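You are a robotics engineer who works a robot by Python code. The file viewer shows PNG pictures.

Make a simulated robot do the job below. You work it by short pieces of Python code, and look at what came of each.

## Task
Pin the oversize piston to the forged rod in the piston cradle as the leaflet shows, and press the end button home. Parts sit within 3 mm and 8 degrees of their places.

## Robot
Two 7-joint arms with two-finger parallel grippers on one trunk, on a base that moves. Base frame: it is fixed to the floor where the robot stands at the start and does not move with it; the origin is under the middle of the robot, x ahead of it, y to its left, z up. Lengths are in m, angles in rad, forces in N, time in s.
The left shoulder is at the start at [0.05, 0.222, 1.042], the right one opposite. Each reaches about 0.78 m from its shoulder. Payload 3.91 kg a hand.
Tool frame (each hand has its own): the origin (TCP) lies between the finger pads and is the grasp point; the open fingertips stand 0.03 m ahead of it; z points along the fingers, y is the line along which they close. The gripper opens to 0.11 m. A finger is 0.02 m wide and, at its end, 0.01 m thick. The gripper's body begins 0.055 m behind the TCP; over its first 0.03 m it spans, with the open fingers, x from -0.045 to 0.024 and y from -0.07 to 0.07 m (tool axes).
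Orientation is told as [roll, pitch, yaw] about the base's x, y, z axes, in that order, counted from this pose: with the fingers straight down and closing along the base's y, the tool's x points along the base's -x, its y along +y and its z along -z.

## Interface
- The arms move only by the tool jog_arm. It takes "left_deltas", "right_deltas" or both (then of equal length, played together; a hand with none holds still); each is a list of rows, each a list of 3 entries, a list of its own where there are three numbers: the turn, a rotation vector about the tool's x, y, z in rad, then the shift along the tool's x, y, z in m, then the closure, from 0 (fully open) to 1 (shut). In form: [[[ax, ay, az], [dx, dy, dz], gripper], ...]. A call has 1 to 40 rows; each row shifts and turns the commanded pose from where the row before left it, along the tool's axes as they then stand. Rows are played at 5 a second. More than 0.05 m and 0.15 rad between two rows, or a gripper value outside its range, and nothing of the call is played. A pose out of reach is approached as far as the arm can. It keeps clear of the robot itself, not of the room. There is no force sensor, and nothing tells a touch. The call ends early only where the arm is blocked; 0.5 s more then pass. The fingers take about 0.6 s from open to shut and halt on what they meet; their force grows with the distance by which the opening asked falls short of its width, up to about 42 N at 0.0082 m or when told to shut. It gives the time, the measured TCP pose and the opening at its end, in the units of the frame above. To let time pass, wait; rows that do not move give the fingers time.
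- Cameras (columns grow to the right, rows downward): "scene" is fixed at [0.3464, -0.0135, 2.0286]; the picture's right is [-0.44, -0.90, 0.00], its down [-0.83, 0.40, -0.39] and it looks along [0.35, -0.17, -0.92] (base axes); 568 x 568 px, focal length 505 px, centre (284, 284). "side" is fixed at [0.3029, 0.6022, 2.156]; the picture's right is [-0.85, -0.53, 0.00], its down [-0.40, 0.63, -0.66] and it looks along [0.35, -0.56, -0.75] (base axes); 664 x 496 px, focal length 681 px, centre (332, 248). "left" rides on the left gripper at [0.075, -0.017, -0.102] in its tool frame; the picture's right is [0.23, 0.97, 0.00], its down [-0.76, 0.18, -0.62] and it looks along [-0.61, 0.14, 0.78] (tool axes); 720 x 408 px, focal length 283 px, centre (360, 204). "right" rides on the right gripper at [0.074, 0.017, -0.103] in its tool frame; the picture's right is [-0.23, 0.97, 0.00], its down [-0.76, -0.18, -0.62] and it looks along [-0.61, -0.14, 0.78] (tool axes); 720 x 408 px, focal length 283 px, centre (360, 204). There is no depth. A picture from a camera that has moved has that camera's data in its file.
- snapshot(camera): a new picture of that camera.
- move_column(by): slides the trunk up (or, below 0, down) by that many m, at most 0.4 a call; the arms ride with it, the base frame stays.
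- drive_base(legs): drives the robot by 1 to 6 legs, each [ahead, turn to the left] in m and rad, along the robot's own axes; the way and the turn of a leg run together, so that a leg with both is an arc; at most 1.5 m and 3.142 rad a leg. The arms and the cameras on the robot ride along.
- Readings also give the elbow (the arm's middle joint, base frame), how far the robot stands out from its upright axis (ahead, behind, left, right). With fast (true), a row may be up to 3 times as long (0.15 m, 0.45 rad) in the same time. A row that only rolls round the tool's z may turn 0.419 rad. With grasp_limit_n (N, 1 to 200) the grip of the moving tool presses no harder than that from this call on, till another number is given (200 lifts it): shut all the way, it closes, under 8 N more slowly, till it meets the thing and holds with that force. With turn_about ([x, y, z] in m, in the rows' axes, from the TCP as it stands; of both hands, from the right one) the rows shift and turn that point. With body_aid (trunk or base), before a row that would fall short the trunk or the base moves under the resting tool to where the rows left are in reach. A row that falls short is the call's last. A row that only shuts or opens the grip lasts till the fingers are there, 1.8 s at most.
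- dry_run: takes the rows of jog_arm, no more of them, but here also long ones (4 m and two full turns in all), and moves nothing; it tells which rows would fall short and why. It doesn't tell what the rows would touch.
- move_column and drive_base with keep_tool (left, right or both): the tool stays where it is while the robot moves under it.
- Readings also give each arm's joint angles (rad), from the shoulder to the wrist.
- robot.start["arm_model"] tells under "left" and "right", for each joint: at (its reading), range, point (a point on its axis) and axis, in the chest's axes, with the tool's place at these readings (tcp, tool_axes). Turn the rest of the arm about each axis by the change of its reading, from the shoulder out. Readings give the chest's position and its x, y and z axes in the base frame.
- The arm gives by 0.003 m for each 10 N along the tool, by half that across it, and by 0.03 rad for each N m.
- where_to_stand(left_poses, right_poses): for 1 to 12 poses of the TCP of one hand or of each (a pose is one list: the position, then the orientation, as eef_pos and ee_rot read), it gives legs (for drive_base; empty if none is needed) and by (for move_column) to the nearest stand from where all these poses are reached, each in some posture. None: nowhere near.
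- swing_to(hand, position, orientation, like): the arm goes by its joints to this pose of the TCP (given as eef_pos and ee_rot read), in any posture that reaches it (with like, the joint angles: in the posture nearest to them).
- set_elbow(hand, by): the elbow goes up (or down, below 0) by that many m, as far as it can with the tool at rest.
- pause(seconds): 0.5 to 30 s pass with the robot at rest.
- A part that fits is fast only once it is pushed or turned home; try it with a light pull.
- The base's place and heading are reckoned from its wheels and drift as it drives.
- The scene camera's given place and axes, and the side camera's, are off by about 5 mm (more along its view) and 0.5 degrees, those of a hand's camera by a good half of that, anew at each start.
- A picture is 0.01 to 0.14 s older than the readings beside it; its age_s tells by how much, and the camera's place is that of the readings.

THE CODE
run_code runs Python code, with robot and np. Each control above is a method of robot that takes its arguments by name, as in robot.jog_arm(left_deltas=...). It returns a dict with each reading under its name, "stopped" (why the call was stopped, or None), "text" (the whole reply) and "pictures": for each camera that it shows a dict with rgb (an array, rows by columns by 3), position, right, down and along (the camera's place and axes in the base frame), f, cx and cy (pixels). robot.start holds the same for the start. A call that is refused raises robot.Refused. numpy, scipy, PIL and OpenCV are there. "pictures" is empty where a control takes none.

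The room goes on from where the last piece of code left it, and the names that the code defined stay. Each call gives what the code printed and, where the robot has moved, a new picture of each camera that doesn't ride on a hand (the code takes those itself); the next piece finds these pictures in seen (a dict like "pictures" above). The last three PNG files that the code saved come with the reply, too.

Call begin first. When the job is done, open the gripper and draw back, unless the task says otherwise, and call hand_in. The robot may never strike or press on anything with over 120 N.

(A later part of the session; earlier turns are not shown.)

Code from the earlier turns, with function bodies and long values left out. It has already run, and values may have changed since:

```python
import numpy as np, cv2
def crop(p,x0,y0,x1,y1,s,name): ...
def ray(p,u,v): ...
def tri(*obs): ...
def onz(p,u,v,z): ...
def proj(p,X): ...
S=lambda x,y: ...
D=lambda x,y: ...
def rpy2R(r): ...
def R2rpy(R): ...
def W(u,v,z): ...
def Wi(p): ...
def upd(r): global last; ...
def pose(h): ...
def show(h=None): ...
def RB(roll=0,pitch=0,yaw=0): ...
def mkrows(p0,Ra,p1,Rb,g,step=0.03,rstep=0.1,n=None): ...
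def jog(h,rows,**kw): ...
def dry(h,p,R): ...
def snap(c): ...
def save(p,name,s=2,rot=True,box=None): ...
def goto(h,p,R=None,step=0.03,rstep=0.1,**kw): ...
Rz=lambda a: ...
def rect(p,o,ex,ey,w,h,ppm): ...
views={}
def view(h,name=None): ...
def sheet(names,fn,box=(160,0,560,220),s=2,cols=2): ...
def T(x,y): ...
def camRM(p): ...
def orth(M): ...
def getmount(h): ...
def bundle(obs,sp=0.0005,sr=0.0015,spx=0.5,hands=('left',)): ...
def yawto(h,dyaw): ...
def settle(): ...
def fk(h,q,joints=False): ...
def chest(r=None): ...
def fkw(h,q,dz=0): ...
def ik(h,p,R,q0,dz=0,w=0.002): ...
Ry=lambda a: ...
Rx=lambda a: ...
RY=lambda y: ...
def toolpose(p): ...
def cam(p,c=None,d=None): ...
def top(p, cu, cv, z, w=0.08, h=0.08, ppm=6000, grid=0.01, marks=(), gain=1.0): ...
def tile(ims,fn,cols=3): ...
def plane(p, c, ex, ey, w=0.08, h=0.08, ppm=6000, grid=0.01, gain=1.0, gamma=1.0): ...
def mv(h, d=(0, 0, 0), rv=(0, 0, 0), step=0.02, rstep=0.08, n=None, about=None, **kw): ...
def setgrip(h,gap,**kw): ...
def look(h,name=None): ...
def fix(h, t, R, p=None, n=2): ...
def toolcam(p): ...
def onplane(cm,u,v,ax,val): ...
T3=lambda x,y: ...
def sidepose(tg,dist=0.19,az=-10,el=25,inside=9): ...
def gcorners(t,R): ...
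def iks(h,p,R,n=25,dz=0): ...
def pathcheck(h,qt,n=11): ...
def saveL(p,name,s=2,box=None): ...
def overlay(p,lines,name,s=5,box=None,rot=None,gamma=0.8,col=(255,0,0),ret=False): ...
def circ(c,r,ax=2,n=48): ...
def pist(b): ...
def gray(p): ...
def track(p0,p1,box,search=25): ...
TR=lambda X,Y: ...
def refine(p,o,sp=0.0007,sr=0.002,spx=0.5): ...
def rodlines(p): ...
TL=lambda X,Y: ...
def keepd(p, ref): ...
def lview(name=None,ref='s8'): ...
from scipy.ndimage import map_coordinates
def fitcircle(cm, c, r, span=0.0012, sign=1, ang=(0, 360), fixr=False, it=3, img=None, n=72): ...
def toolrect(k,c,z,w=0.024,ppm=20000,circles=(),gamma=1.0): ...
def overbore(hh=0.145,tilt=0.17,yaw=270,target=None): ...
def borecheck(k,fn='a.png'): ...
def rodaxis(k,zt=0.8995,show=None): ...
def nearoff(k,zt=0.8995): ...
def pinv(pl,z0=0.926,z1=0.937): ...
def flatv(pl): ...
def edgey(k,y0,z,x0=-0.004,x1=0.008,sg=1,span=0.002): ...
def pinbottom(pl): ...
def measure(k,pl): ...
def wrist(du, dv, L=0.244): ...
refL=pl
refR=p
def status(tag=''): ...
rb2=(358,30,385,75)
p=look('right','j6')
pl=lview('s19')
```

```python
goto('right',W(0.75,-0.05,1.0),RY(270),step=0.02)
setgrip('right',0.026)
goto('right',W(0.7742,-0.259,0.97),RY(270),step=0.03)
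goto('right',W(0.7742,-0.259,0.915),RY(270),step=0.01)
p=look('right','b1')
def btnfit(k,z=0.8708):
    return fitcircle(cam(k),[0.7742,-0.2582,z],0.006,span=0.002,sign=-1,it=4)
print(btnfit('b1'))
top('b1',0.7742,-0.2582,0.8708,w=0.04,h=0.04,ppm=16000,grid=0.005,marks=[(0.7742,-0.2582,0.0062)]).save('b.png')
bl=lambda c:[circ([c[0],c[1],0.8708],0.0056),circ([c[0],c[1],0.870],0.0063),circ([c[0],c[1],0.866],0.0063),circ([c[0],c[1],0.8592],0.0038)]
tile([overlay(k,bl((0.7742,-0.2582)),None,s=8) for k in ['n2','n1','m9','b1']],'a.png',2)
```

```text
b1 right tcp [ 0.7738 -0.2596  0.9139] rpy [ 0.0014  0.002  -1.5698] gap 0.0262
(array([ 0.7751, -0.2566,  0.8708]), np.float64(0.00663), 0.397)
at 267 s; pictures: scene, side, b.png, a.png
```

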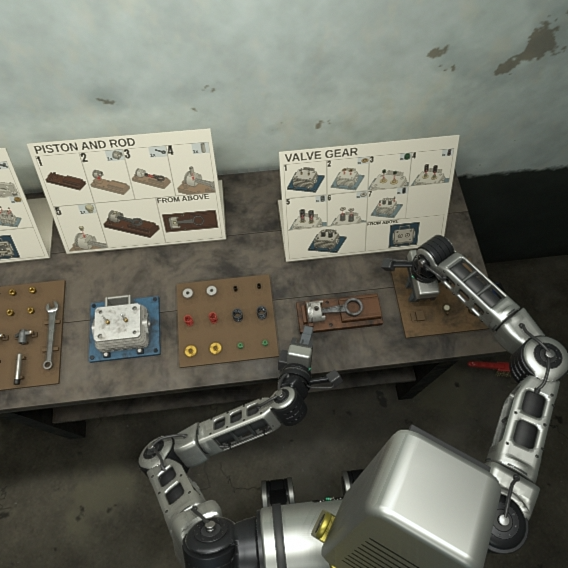

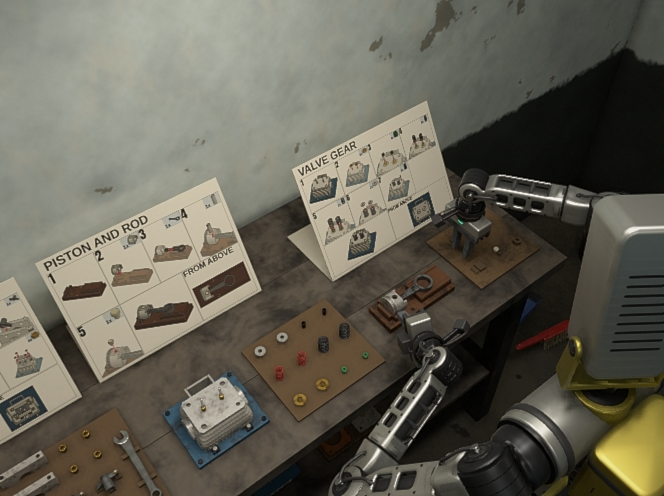

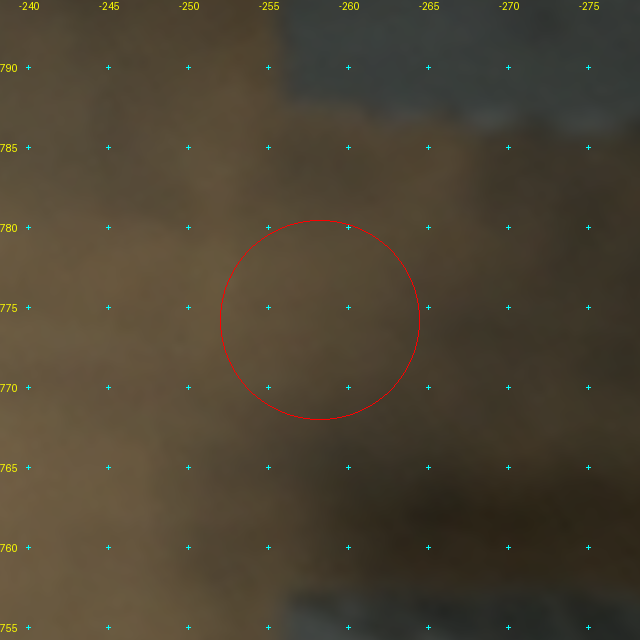

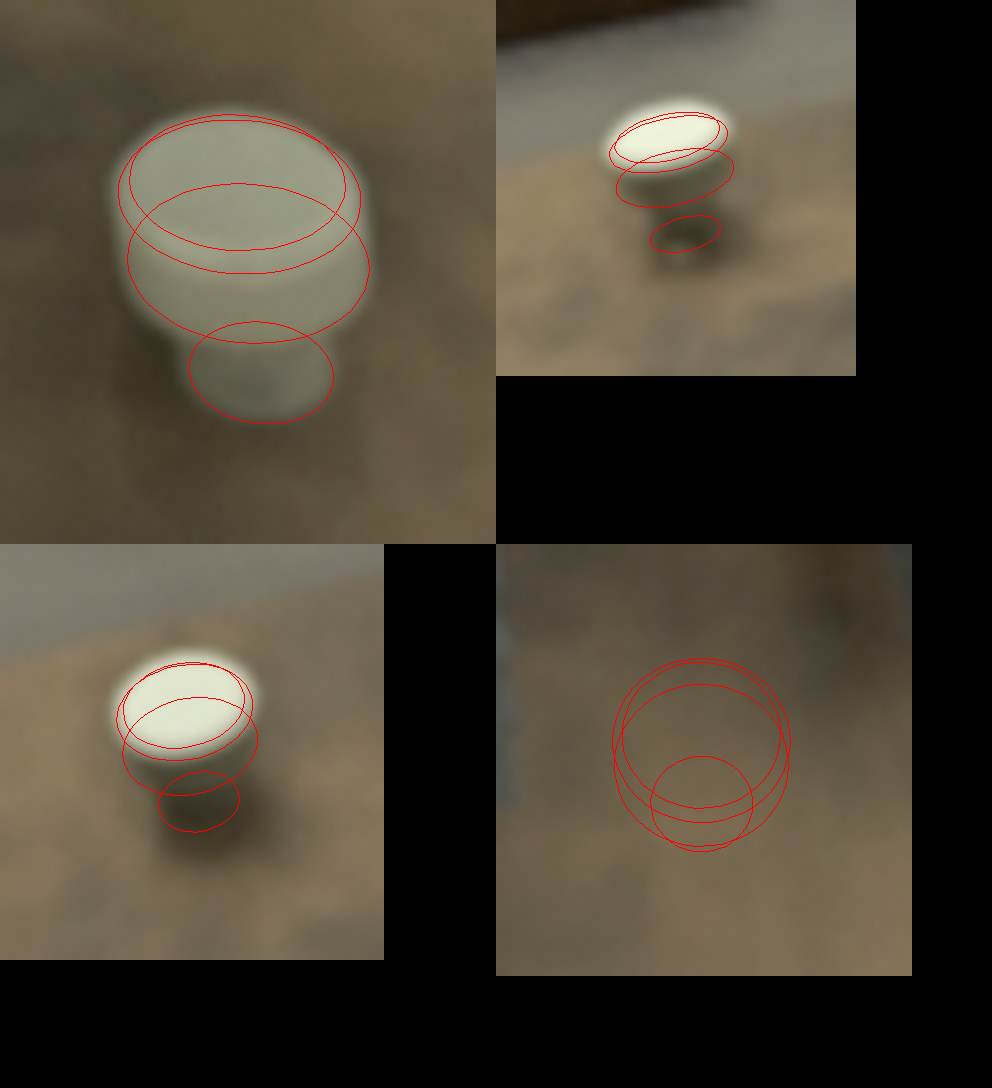

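```python
crop(seen['side'],420,200,550,300,7,'c.png')
save(views['b1'],'a.png',2)
goto('right',W(0.76,-0.28,0.975),RY(270),step=0.015)
goto('right',W(0.73,-0.345,0.965),RY(270),step=0.02)
p=look('right','b2');save(p,'b.png',3,box=(130,0,600,230))
```

```text
b2 right tcp [ 0.7289 -0.3459  0.9653] rpy [-0.0077 -0.006  -1.5761] gap 0.0262
at 270 s; pictures: scene, side, c.png, a.png, b.png
```

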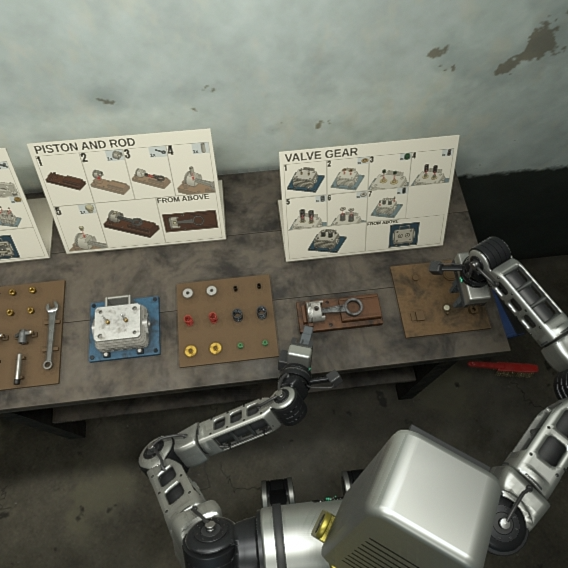

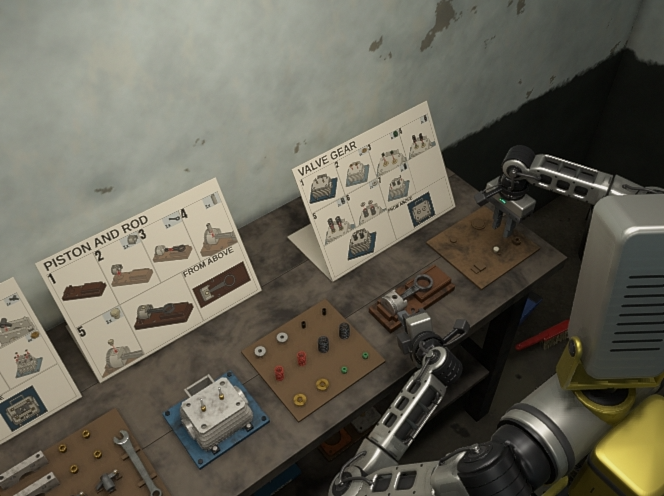

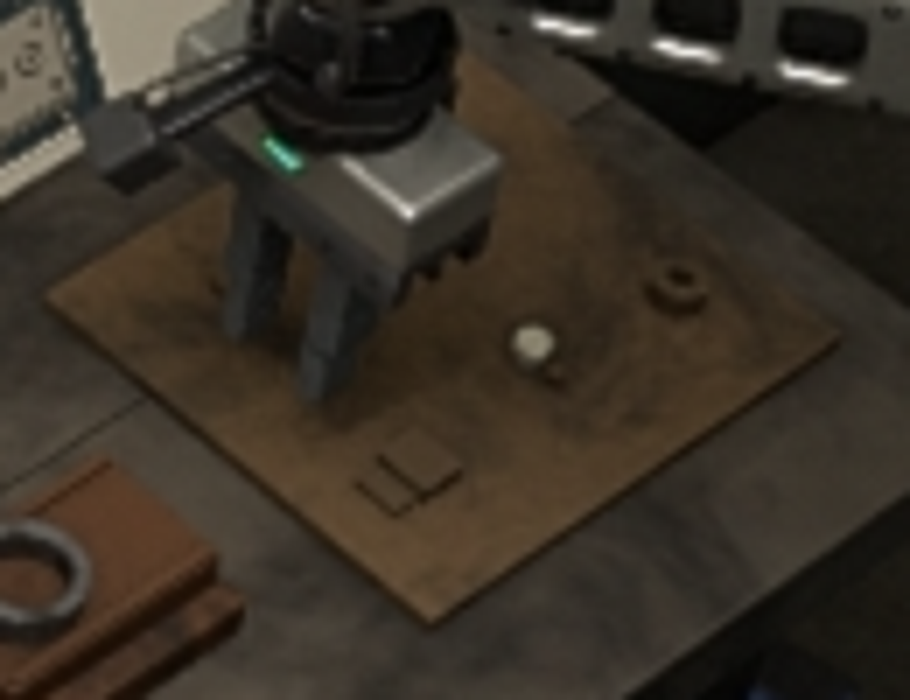

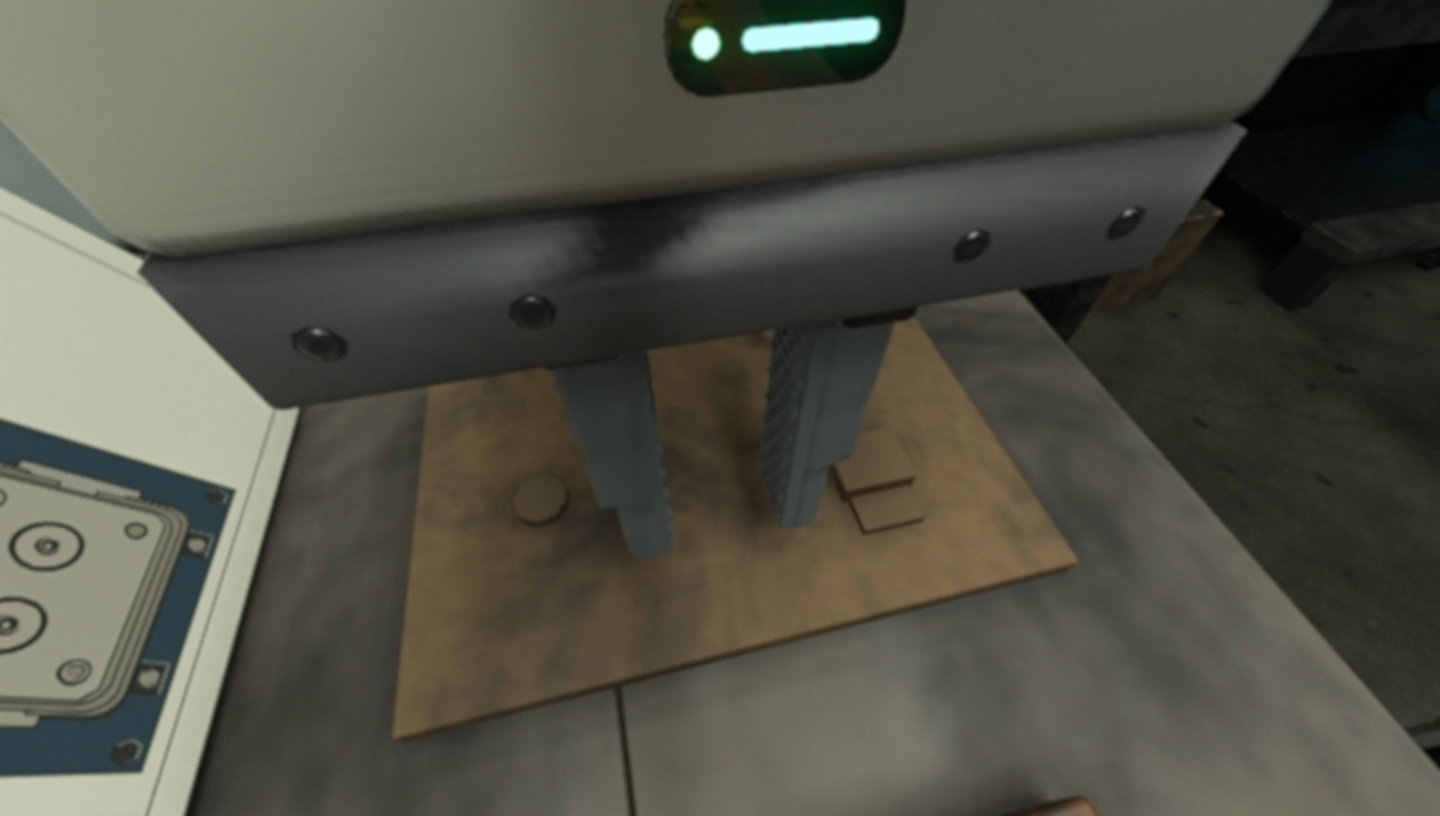

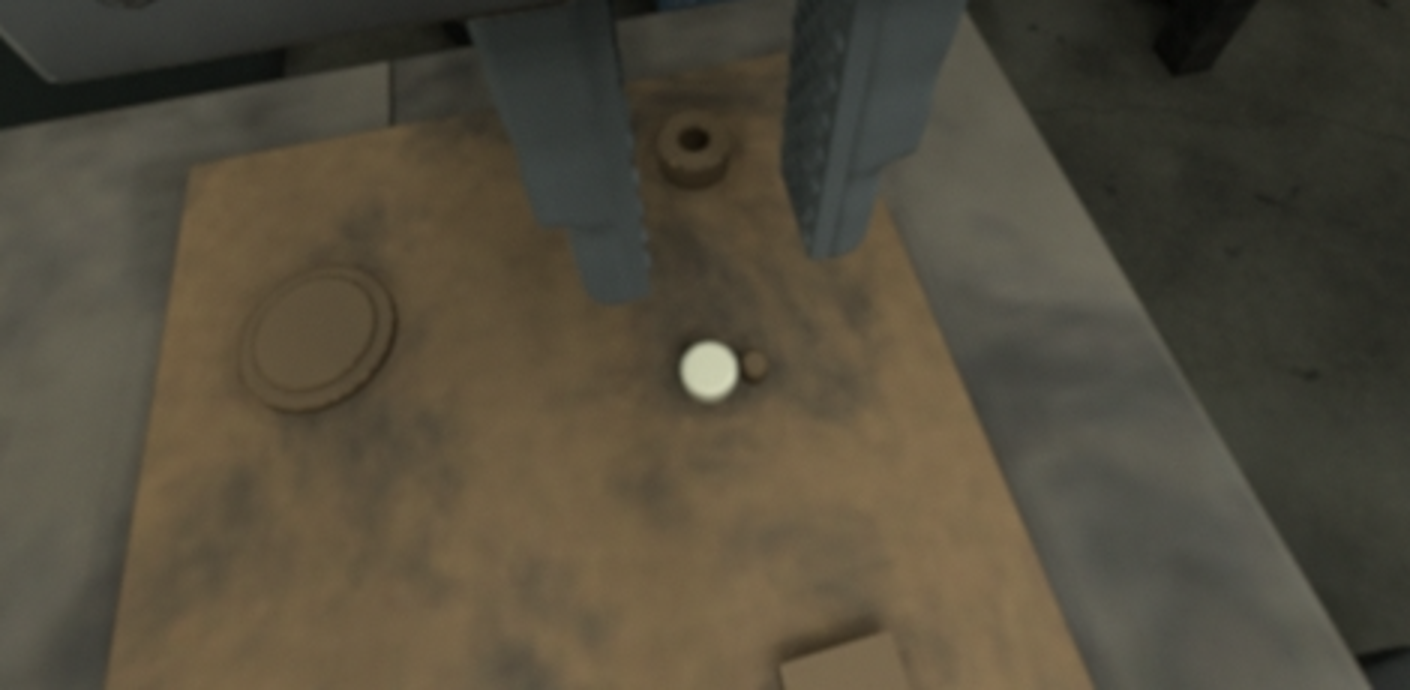

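```python
setgrip('right',0.06)
goto('right',W(0.74,-0.335,0.935),RY(270)@Ry(-0.65),rstep=0.12,step=0.02);p=look('right','b3')
goto('right',W(0.735,-0.345,0.96),RY(225),rstep=0.12,step=0.02)
goto('right',W(0.733,-0.346,0.93),RY(180),rstep=0.12,step=0.015);p=look('right','b4')
sheet(['b3','b4'],'a.png',box=(260,40,460,220),s=4)
```

```text
b3 right tcp [ 0.7404 -0.3344  0.9335] rpy [ 0.0064 -0.6465 -1.5752] gap 0.0603
b4 right tcp [ 0.734  -0.3466  0.9293] rpy [ 0.     -0.0018 -3.138 ] gap 0.0603
at 277 s; pictures: scene, side, a.png
```

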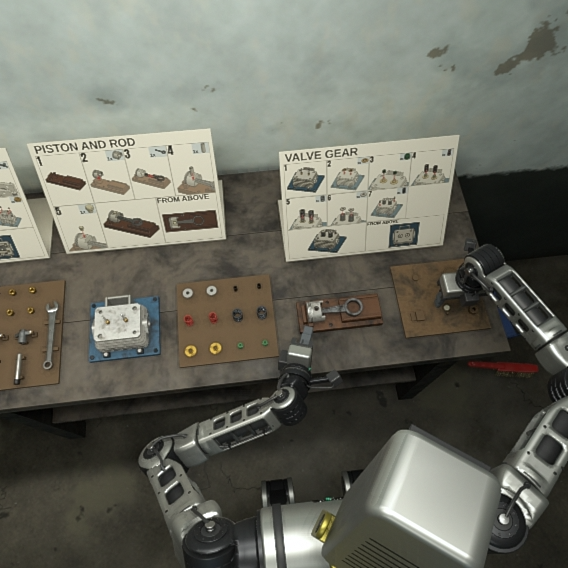

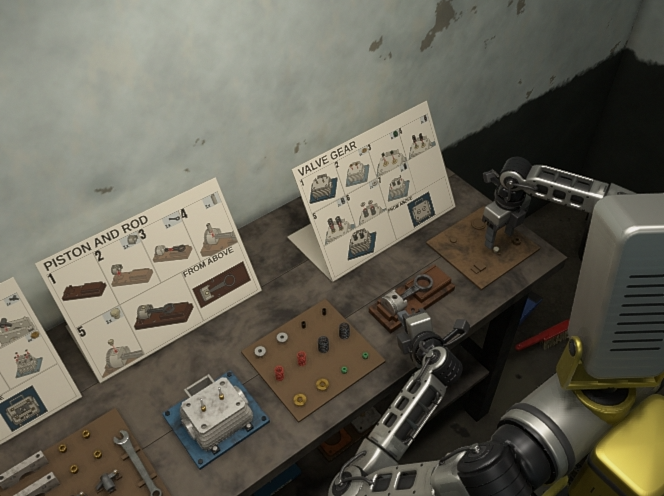

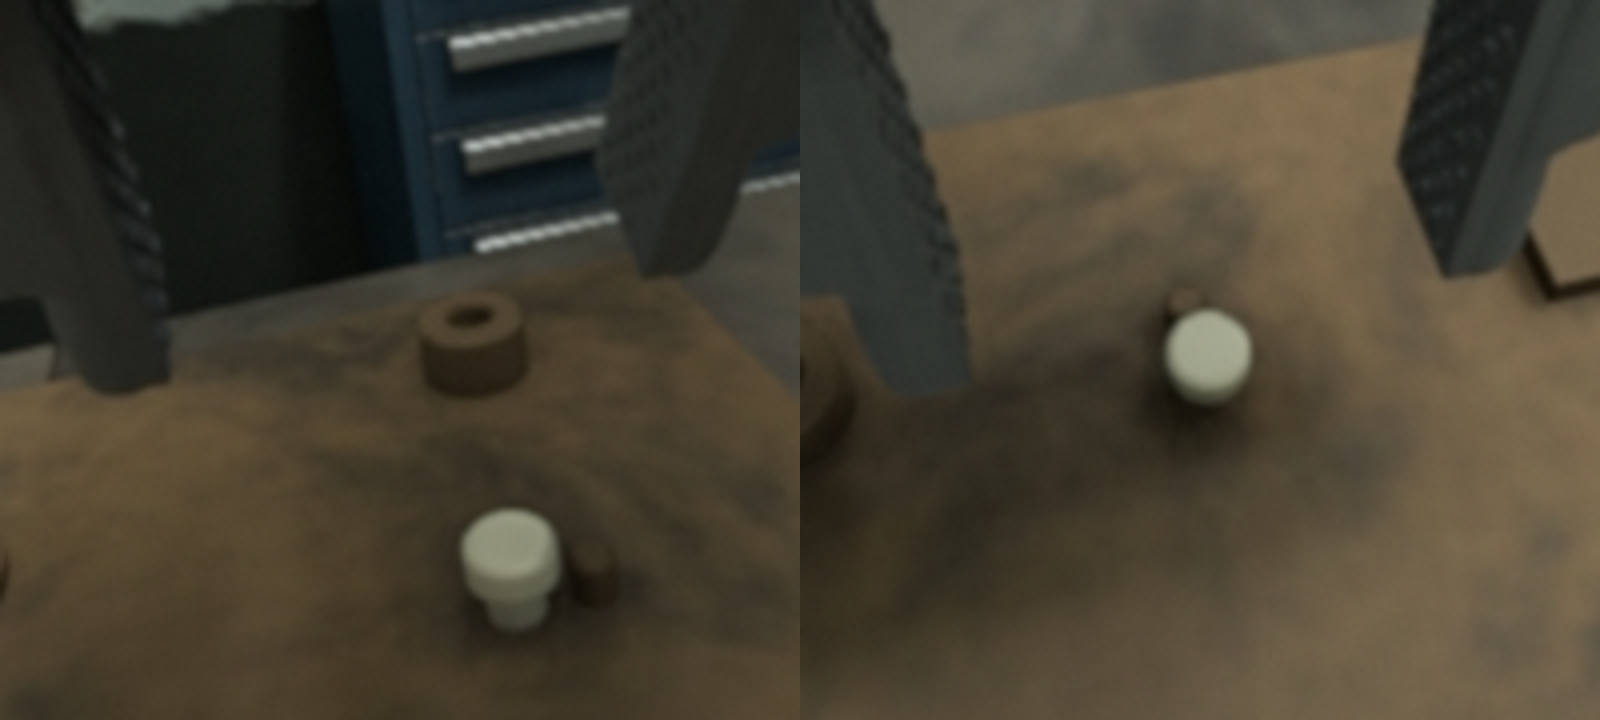

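```python
T4=lambda x,y:(460-(x%800)/4,220-y/4)
bt,e=tri((cam('b2'),*T3(709,370)),(cam('b3'),*T4(510,544)),(cam('b4'),*T4(1209,351)));print(bt,e)
print('peg',tri((cam('b2'),*T3(755,364)),(cam('b3'),*T4(590,556)),(cam('b4'),*T4(1183,300))))
setgrip('right',0.026)
tp,Rt=toolpose(views['b4']);b4=onplane(cam('b4'),*T4(1209,351),2,0.871);print(b4)
mv('right',(b4[0]-0.001-tp[0],b4[1]-tp[1],0.905-tp[2]),step=0.006)
p=look('right','b5')
def btnin(k,ztool):
    a=fitcircle(toolcam(k),[0.001,0,ztool],0.0062,span=0.0025,sign=-1,it=4,ang=(110,275));return a
tp,Rt=toolpose(p);print(btnin('b5',tp[2]-0.8702))
tile([toolrect('b5',(0,0),tp[2]-0.8702,w=0.04,ppm=16000,circles=[(0.001,0,0.0063)])],'a.png',1)
```

```text
[ 0.7319 -0.3452  0.8688] [0.0011, 0.0004, 0.0008]
peg (array([ 0.72  , -0.3464,  0.8628]), [0.001, 0.0009, 0.0004])
[ 0.7335 -0.3449  0.871 ]
b5 right tcp [ 0.7318 -0.3455  0.9055] rpy [ 0.0002 -0.0023 -3.1383] gap 0.0256
(array([ 0.0009, -0.0003,  0.0353]), np.float64(0.00643), 0.082)
at 281 s; pictures: scene, side, a.png
```

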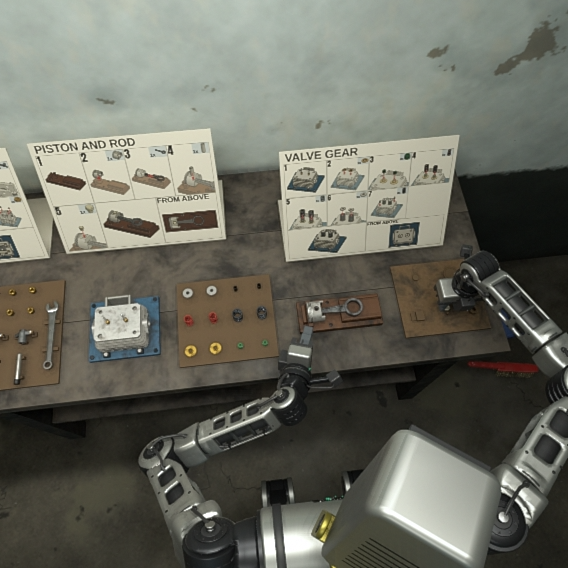

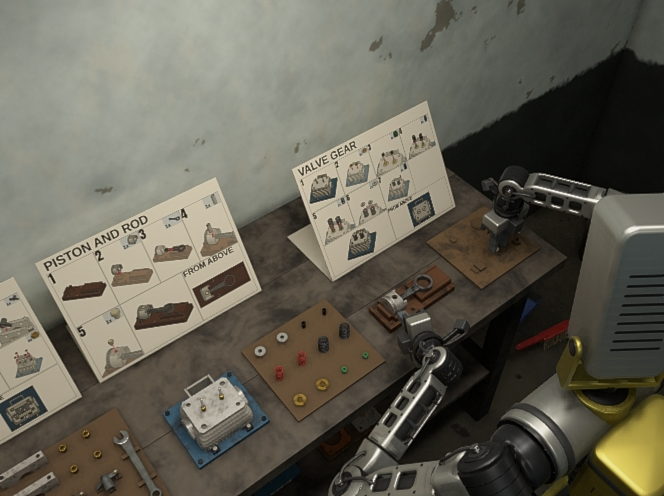

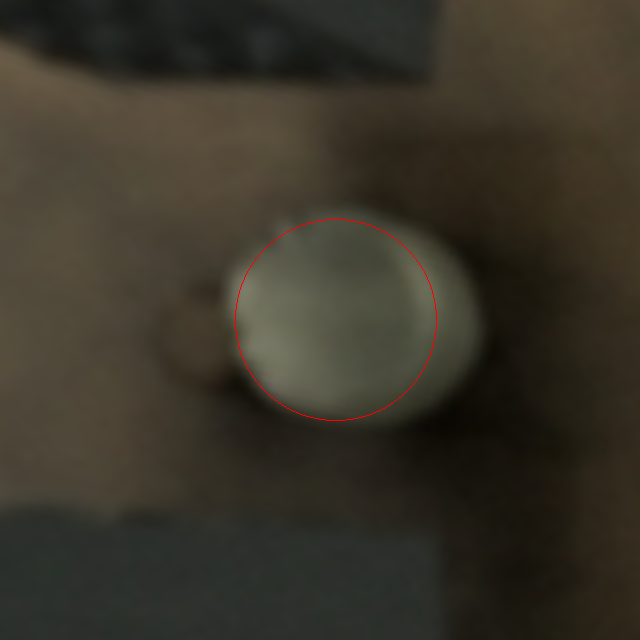

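```python
setgrip('right',0.020)
mv('right',(0,0,-0.009),step=0.003)
p=look('right','b6');tp,Rt=toolpose(p);print(btnin('b6',tp[2]-0.8702))
tile([toolrect('b6',(0.002,0),tp[2]-0.8702,w=0.036,ppm=16000,circles=[(0.001,0,0.0063)],gamma=0.7)],'a.png',1)
```

```text
b6 right tcp [ 0.7316 -0.3462  0.8961] rpy [-0.     -0.0017 -3.138 ] gap 0.0197
(array([ 0.0007, -0.0002,  0.0259]), np.float64(0.0061), 0.109)
at 283 s; pictures: scene, side, a.png
```

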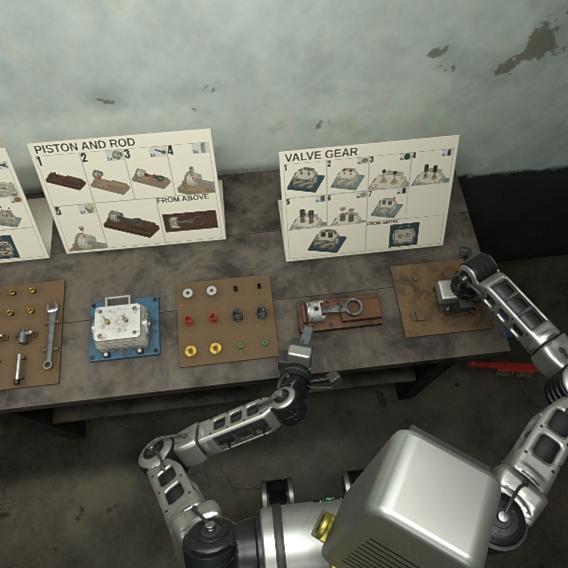

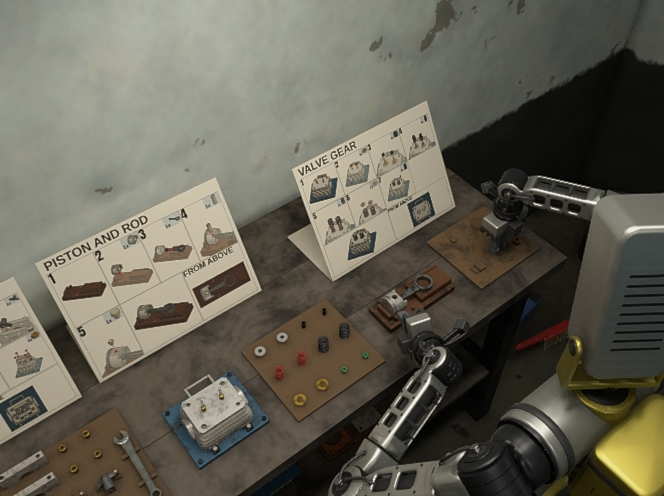

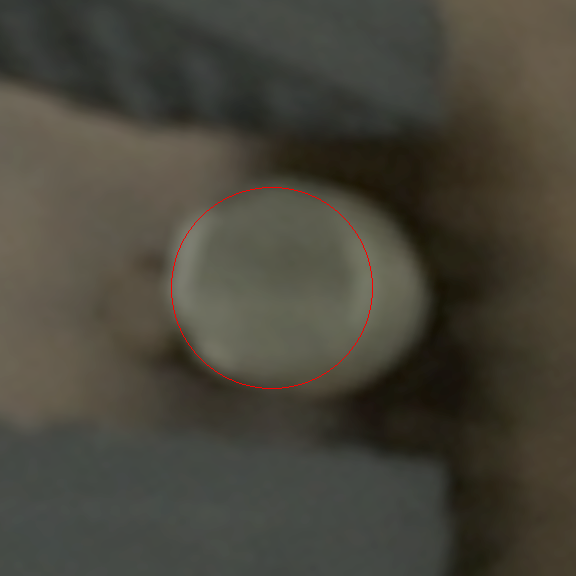

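```python
setgrip('right',0.016)
setgrip('right',0.0,grasp_limit_n=12)
p=look('right','b7')
mv('right',(0,0,0.015),step=0.004);p=look('right','b8')
tile([toolrect(k,(0.002,0),0.0259,w=0.03,ppm=16000,circles=[(0.001,0,0.0063)],gamma=0.7) for k in ['b6','b7','b8']],'a.png',3)
```

```text
b7 right tcp [ 0.7316 -0.3462  0.8961] rpy [-0.     -0.0016 -3.138 ] gap 0.012
b8 right tcp [ 0.7311 -0.3466  0.9115] rpy [ 0.     -0.002  -3.1393] gap 0.012
at 287 s; pictures: scene, side, a.png
```

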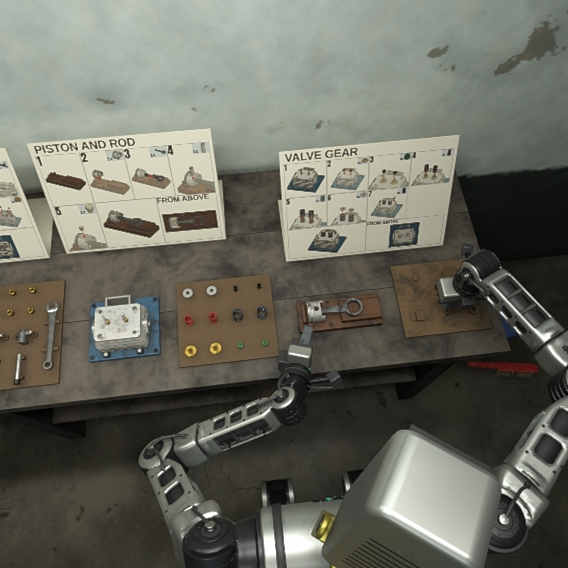

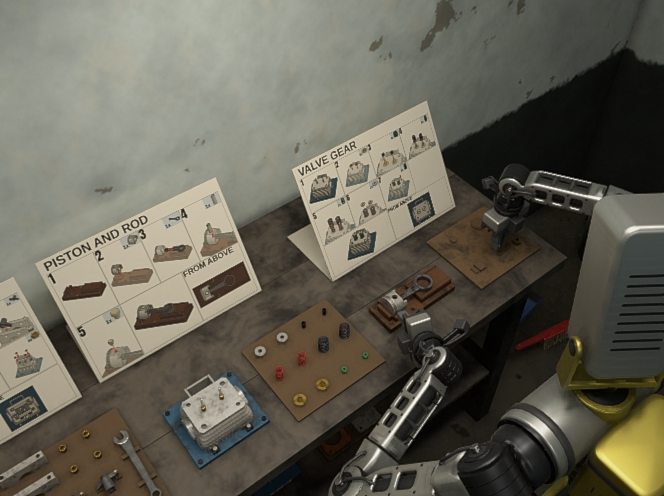

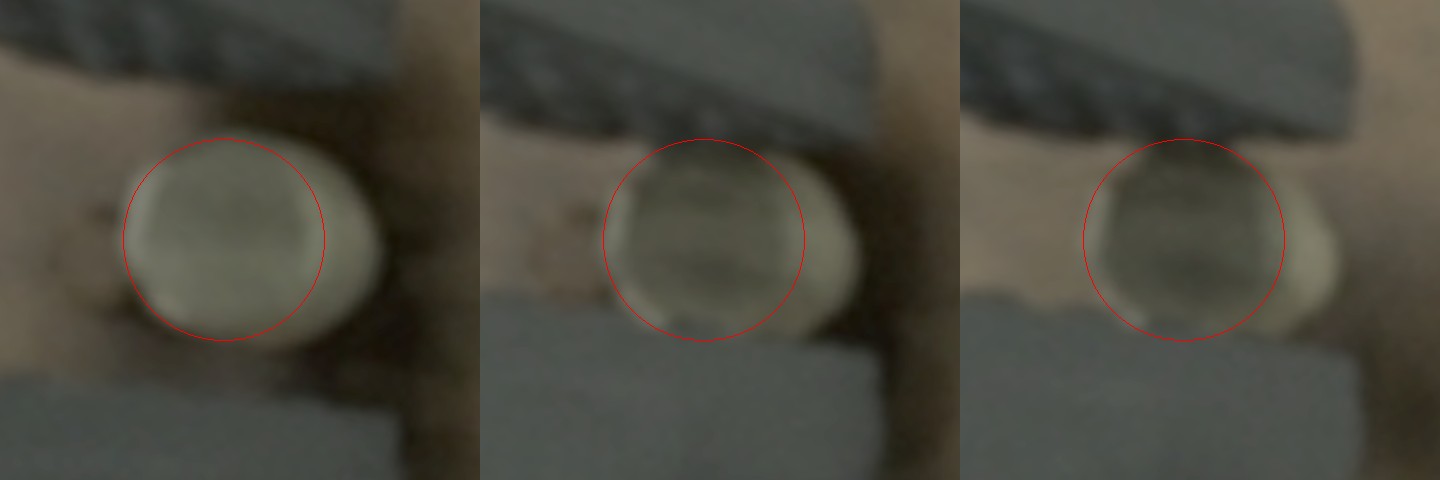

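```python
goto('right',W(0.7315,-0.346,0.985),RY(180),step=0.02)
goto('right',W(0.74,-0.20,0.99),RY(270),step=0.02,rstep=0.12)
goto('right',W(0.7462,-0.0178,0.985),RY(270),step=0.025)
goto('right',W(0.7462,-0.0178,0.9595),RY(270),step=0.006)
p=look('right','e1');pl=lview('s20')
plane(pl,(0.7467,-0.0167,0.922),(0,-1,0),(0,0,-1),w=0.04,h=0.04,ppm=22000,grid=0.005,gamma=0.7).save('a.png')
tp,Rt=toolpose(p)
tile([toolrect('e1',(0.002,0),z,w=0.03,ppm=16000,circles=[(0.001,0.0001,r)],gamma=0.7) for z,r in [(0.0259,0.0062),(tp[2]-0.9163,0.0064)]],'b.png',2)
```

```text
e1 right tcp [ 0.7457 -0.0189  0.9592] rpy [-0.0052  0.0016 -1.5672] gap 0.012
at 295 s; pictures: scene, side, a.png, b.png
```

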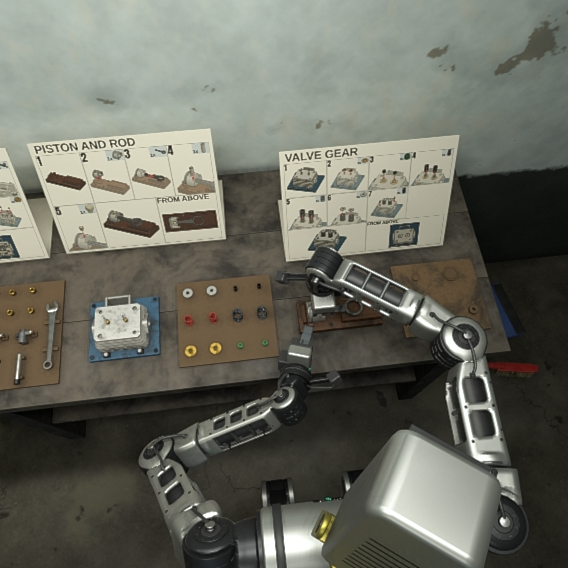

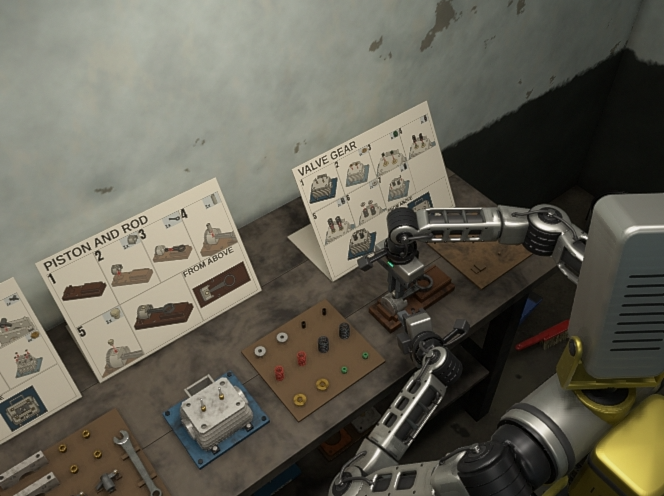

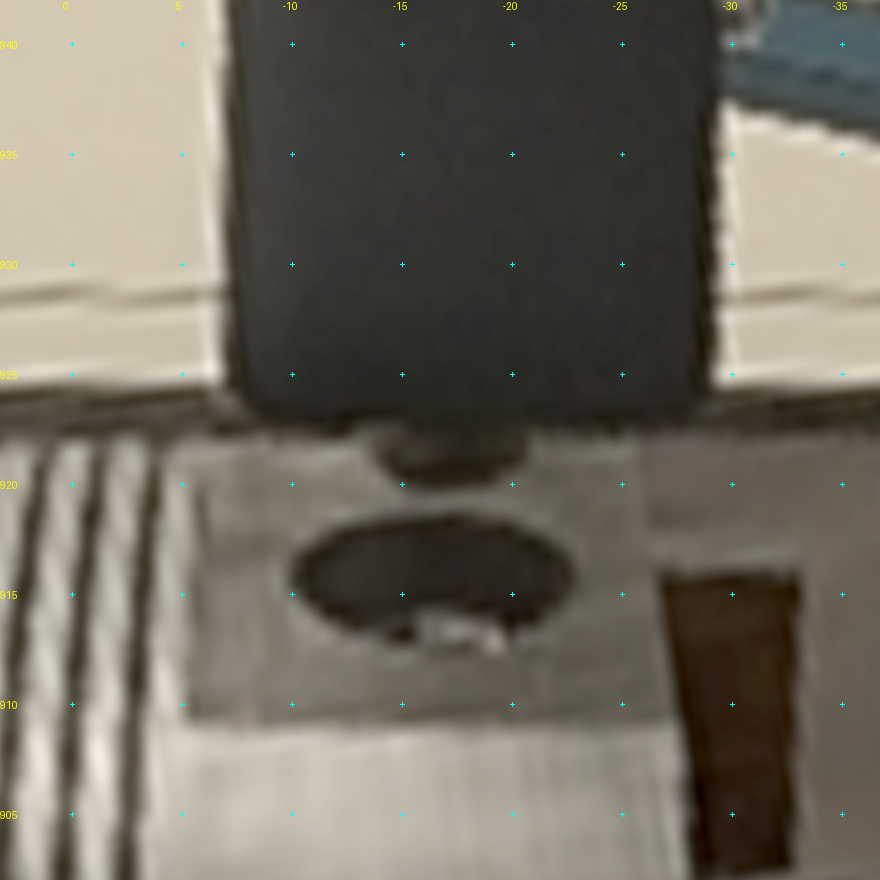

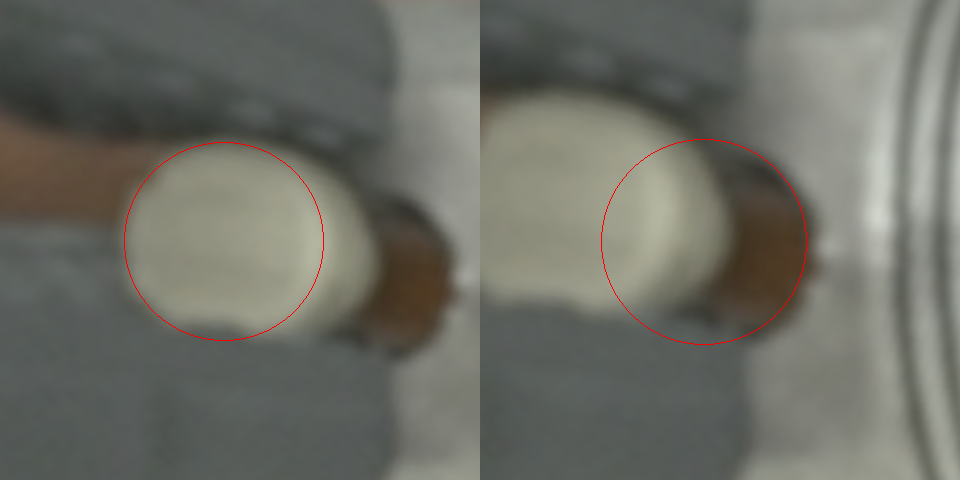

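```python
def fingv(pl,z0=0.9255,z1=0.934):
    cm=cam(pl);g=gray(cm);vs=np.arange(-0.033,-0.002,0.00005);zs=np.linspace(z0,z1,23)
    X=np.stack([np.full((len(zs),len(vs)),0.7467),vs+0*zs[:,None],zs[:,None]+0*vs],-1);uv=proj(cm,X)-0.5
    G=np.gradient(map_coordinates(g,[uv[...,1],uv[...,0]],order=3).mean(0));e=[]
    for sg in (-1,1):
        gg=np.clip(sg*G-0.5*(sg*G).max(),0,None);e.append((gg*vs).sum()/gg.sum())
    return (e[0]+e[1])/2*1000
def crownv(pl):
    # the middle ring groove's place on the near side, as a marker of the piston in this same picture
    return track(views['s20'],pl,(352,112,400,135),6)
f0=fingv(views['s20']);print(f0,flatv(views['s20']))
def bmeas(k,pl):
    tp,Rt=toolpose(views[k]);zt=tp[2]-0.9163
    a=fitcircle(toolcam(k),[0.0012,0.0,zt],0.0064,span=0.0012,ang=(-55,55),fixr=True,it=5)
    dv=0.8-(fingv(pl)-f0)
    print(k,'tcp',tp,'arc',a[0][:2]*1000,'edge',round(edgey(k,-0.0135,zt,0.0075,0.0105)*1000+13.68,2),'dv',round(dv,2),'piston',crownv(pl))
bmeas('e1',views['s20'])
mv('right',(0.0003,0.0006,-0.003),n=3);settle();p=view('right','e2');pl=lview('s21');bmeas('e2',pl)
plane(pl,(0.7467,-0.0167,0.922),(0,-1,0),(0,0,-1),w=0.04,h=0.04,ppm=22000,grid=0.005,gamma=0.7).save('a.png')
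tp,Rt=toolpose(p)
tile([toolrect('e2',(0.002,0),z,w=0.036,ppm=16000,circles=[(0.001,0.0,r)],gamma=0.7) for z,r in [(0.0259,0.0062),(tp[2]-0.9163,0.0064)]],'b.png',2)
```

```text
-18.10525108427873 (array([ 0.7456, -0.0164,  0.9163]), 0.0064, 0.127)
e1 tcp [ 0.7457 -0.0189  0.9592] arc [1.8176 0.5525] edge 0.62 dv 0.8 piston [-0.01 -0.01  1.  ]
e2 tcp [ 0.7458 -0.0184  0.957 ] arc [0.4878 0.3352] edge 0.17 dv -0.3 piston [-0.06  0.01  1.  ]
at 297 s; pictures: scene, side, a.png, b.png
```

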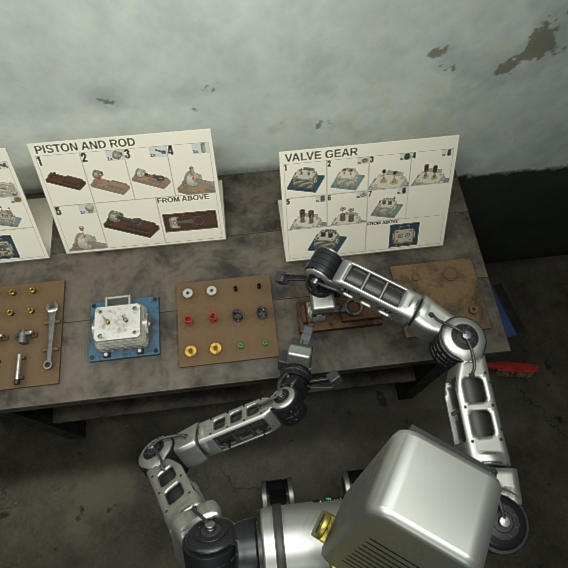

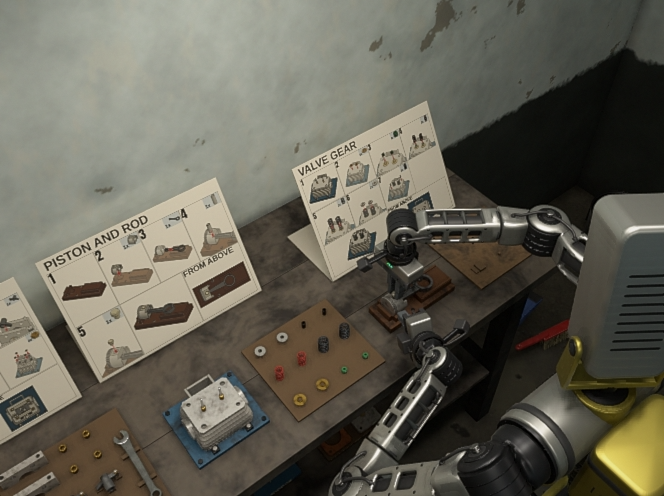

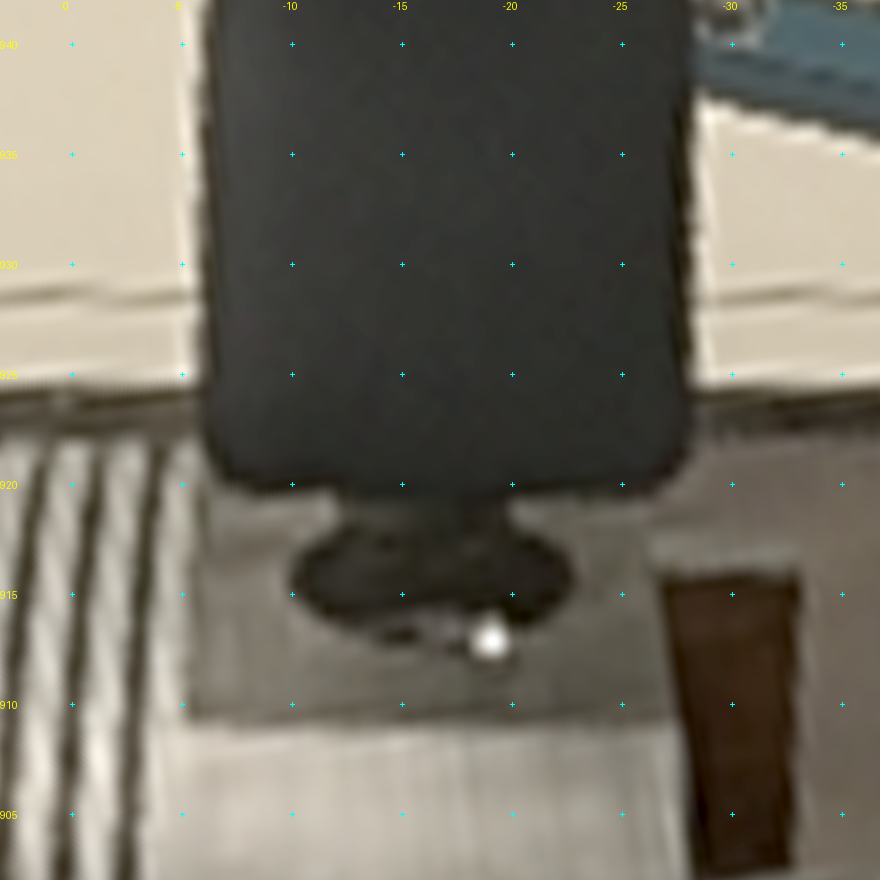

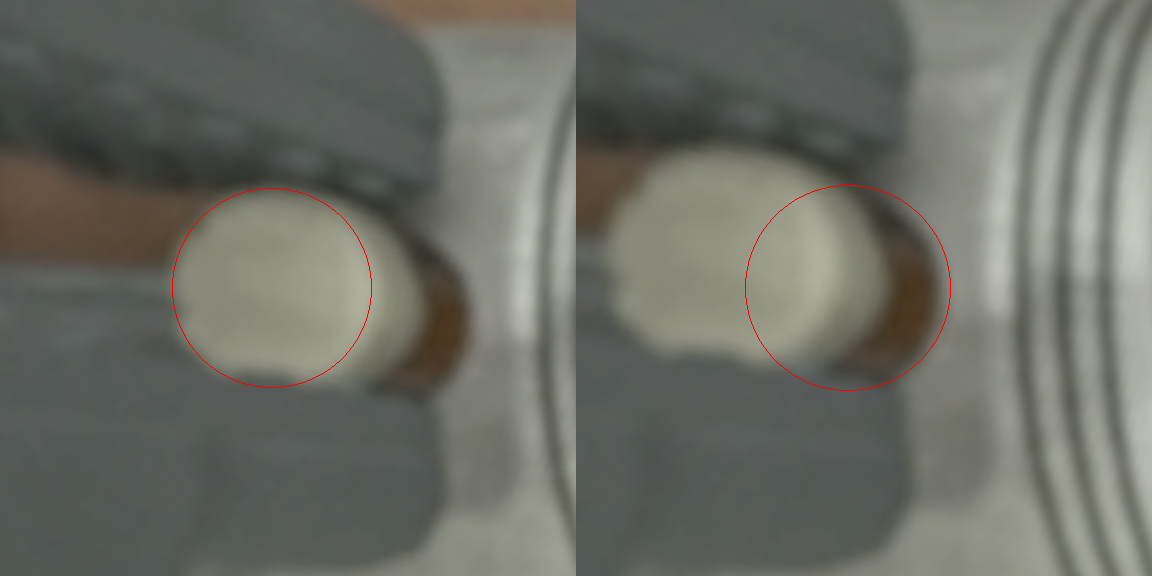

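```python
def fingz(pl):
    # height of the near finger's step (outer shoulder) and tip, from the side picture
    return track(views['s21'],pl,(258,70,300,125),22)
def ringx(k):
    # crown ring position in the right picture: falls as the hand sinks
    return track(views['e2'],views[k],(335,92,385,112),14)
refR=views['e2'];zc=0
for i,dz in enumerate([0.003,0.002,0.001,0.001,0.001]):
    mv('right',(0.0001 if i==0 else 0,-0.00015 if i==0 else 0,-dz),n=2);zc+=dz;settle();p=view('right','e3');pl=lview('s22')
    ih=track(refR,p,(348,135,374,165),6)
    print(i,'cmd',round(zc*1000,1),'tcp',toolpose(p)[0],'dv',round(0.8-(fingv(pl)-f0),2),'fingz',fingz(pl),'ring',ringx('e3'),'piston',crownv(pl),'inhand',ih)
    if np.abs(ih[:2]).max()>0.8: break
plane(pl,(0.7467,-0.0167,0.922),(0,-1,0),(0,0,-1),w=0.04,h=0.04,ppm=22000,grid=0.005,gamma=0.7).save('a.png')
tp,Rt=toolpose(p)
tile([toolrect('e3',(0.002,0),z,w=0.036,ppm=16000,circles=[(0.001,0.0,r)],gamma=0.7) for z,r in [(0.0259,0.0062),(tp[2]-0.9163,0.0064)]],'b.png',2)
```

```text
0 cmd 3.0 tcp [ 0.747  -0.0179  0.9527] dv 0.04 fingz [5.06 0.06 1.  ] ring [0.02 1.97 0.99] piston [-0.03 -0.    1.  ] inhand [0.22 0.62 0.97]
1 cmd 5.0 tcp [ 0.7454 -0.0181  0.9509] dv -0.08 fingz [10.57  0.98  1.  ] ring [0.57 2.81 0.99] piston [-0.04  0.    1.  ] inhand [0.35 1.02 0.93]
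at 299 s; pictures: scene, side, a.png, b.png
```

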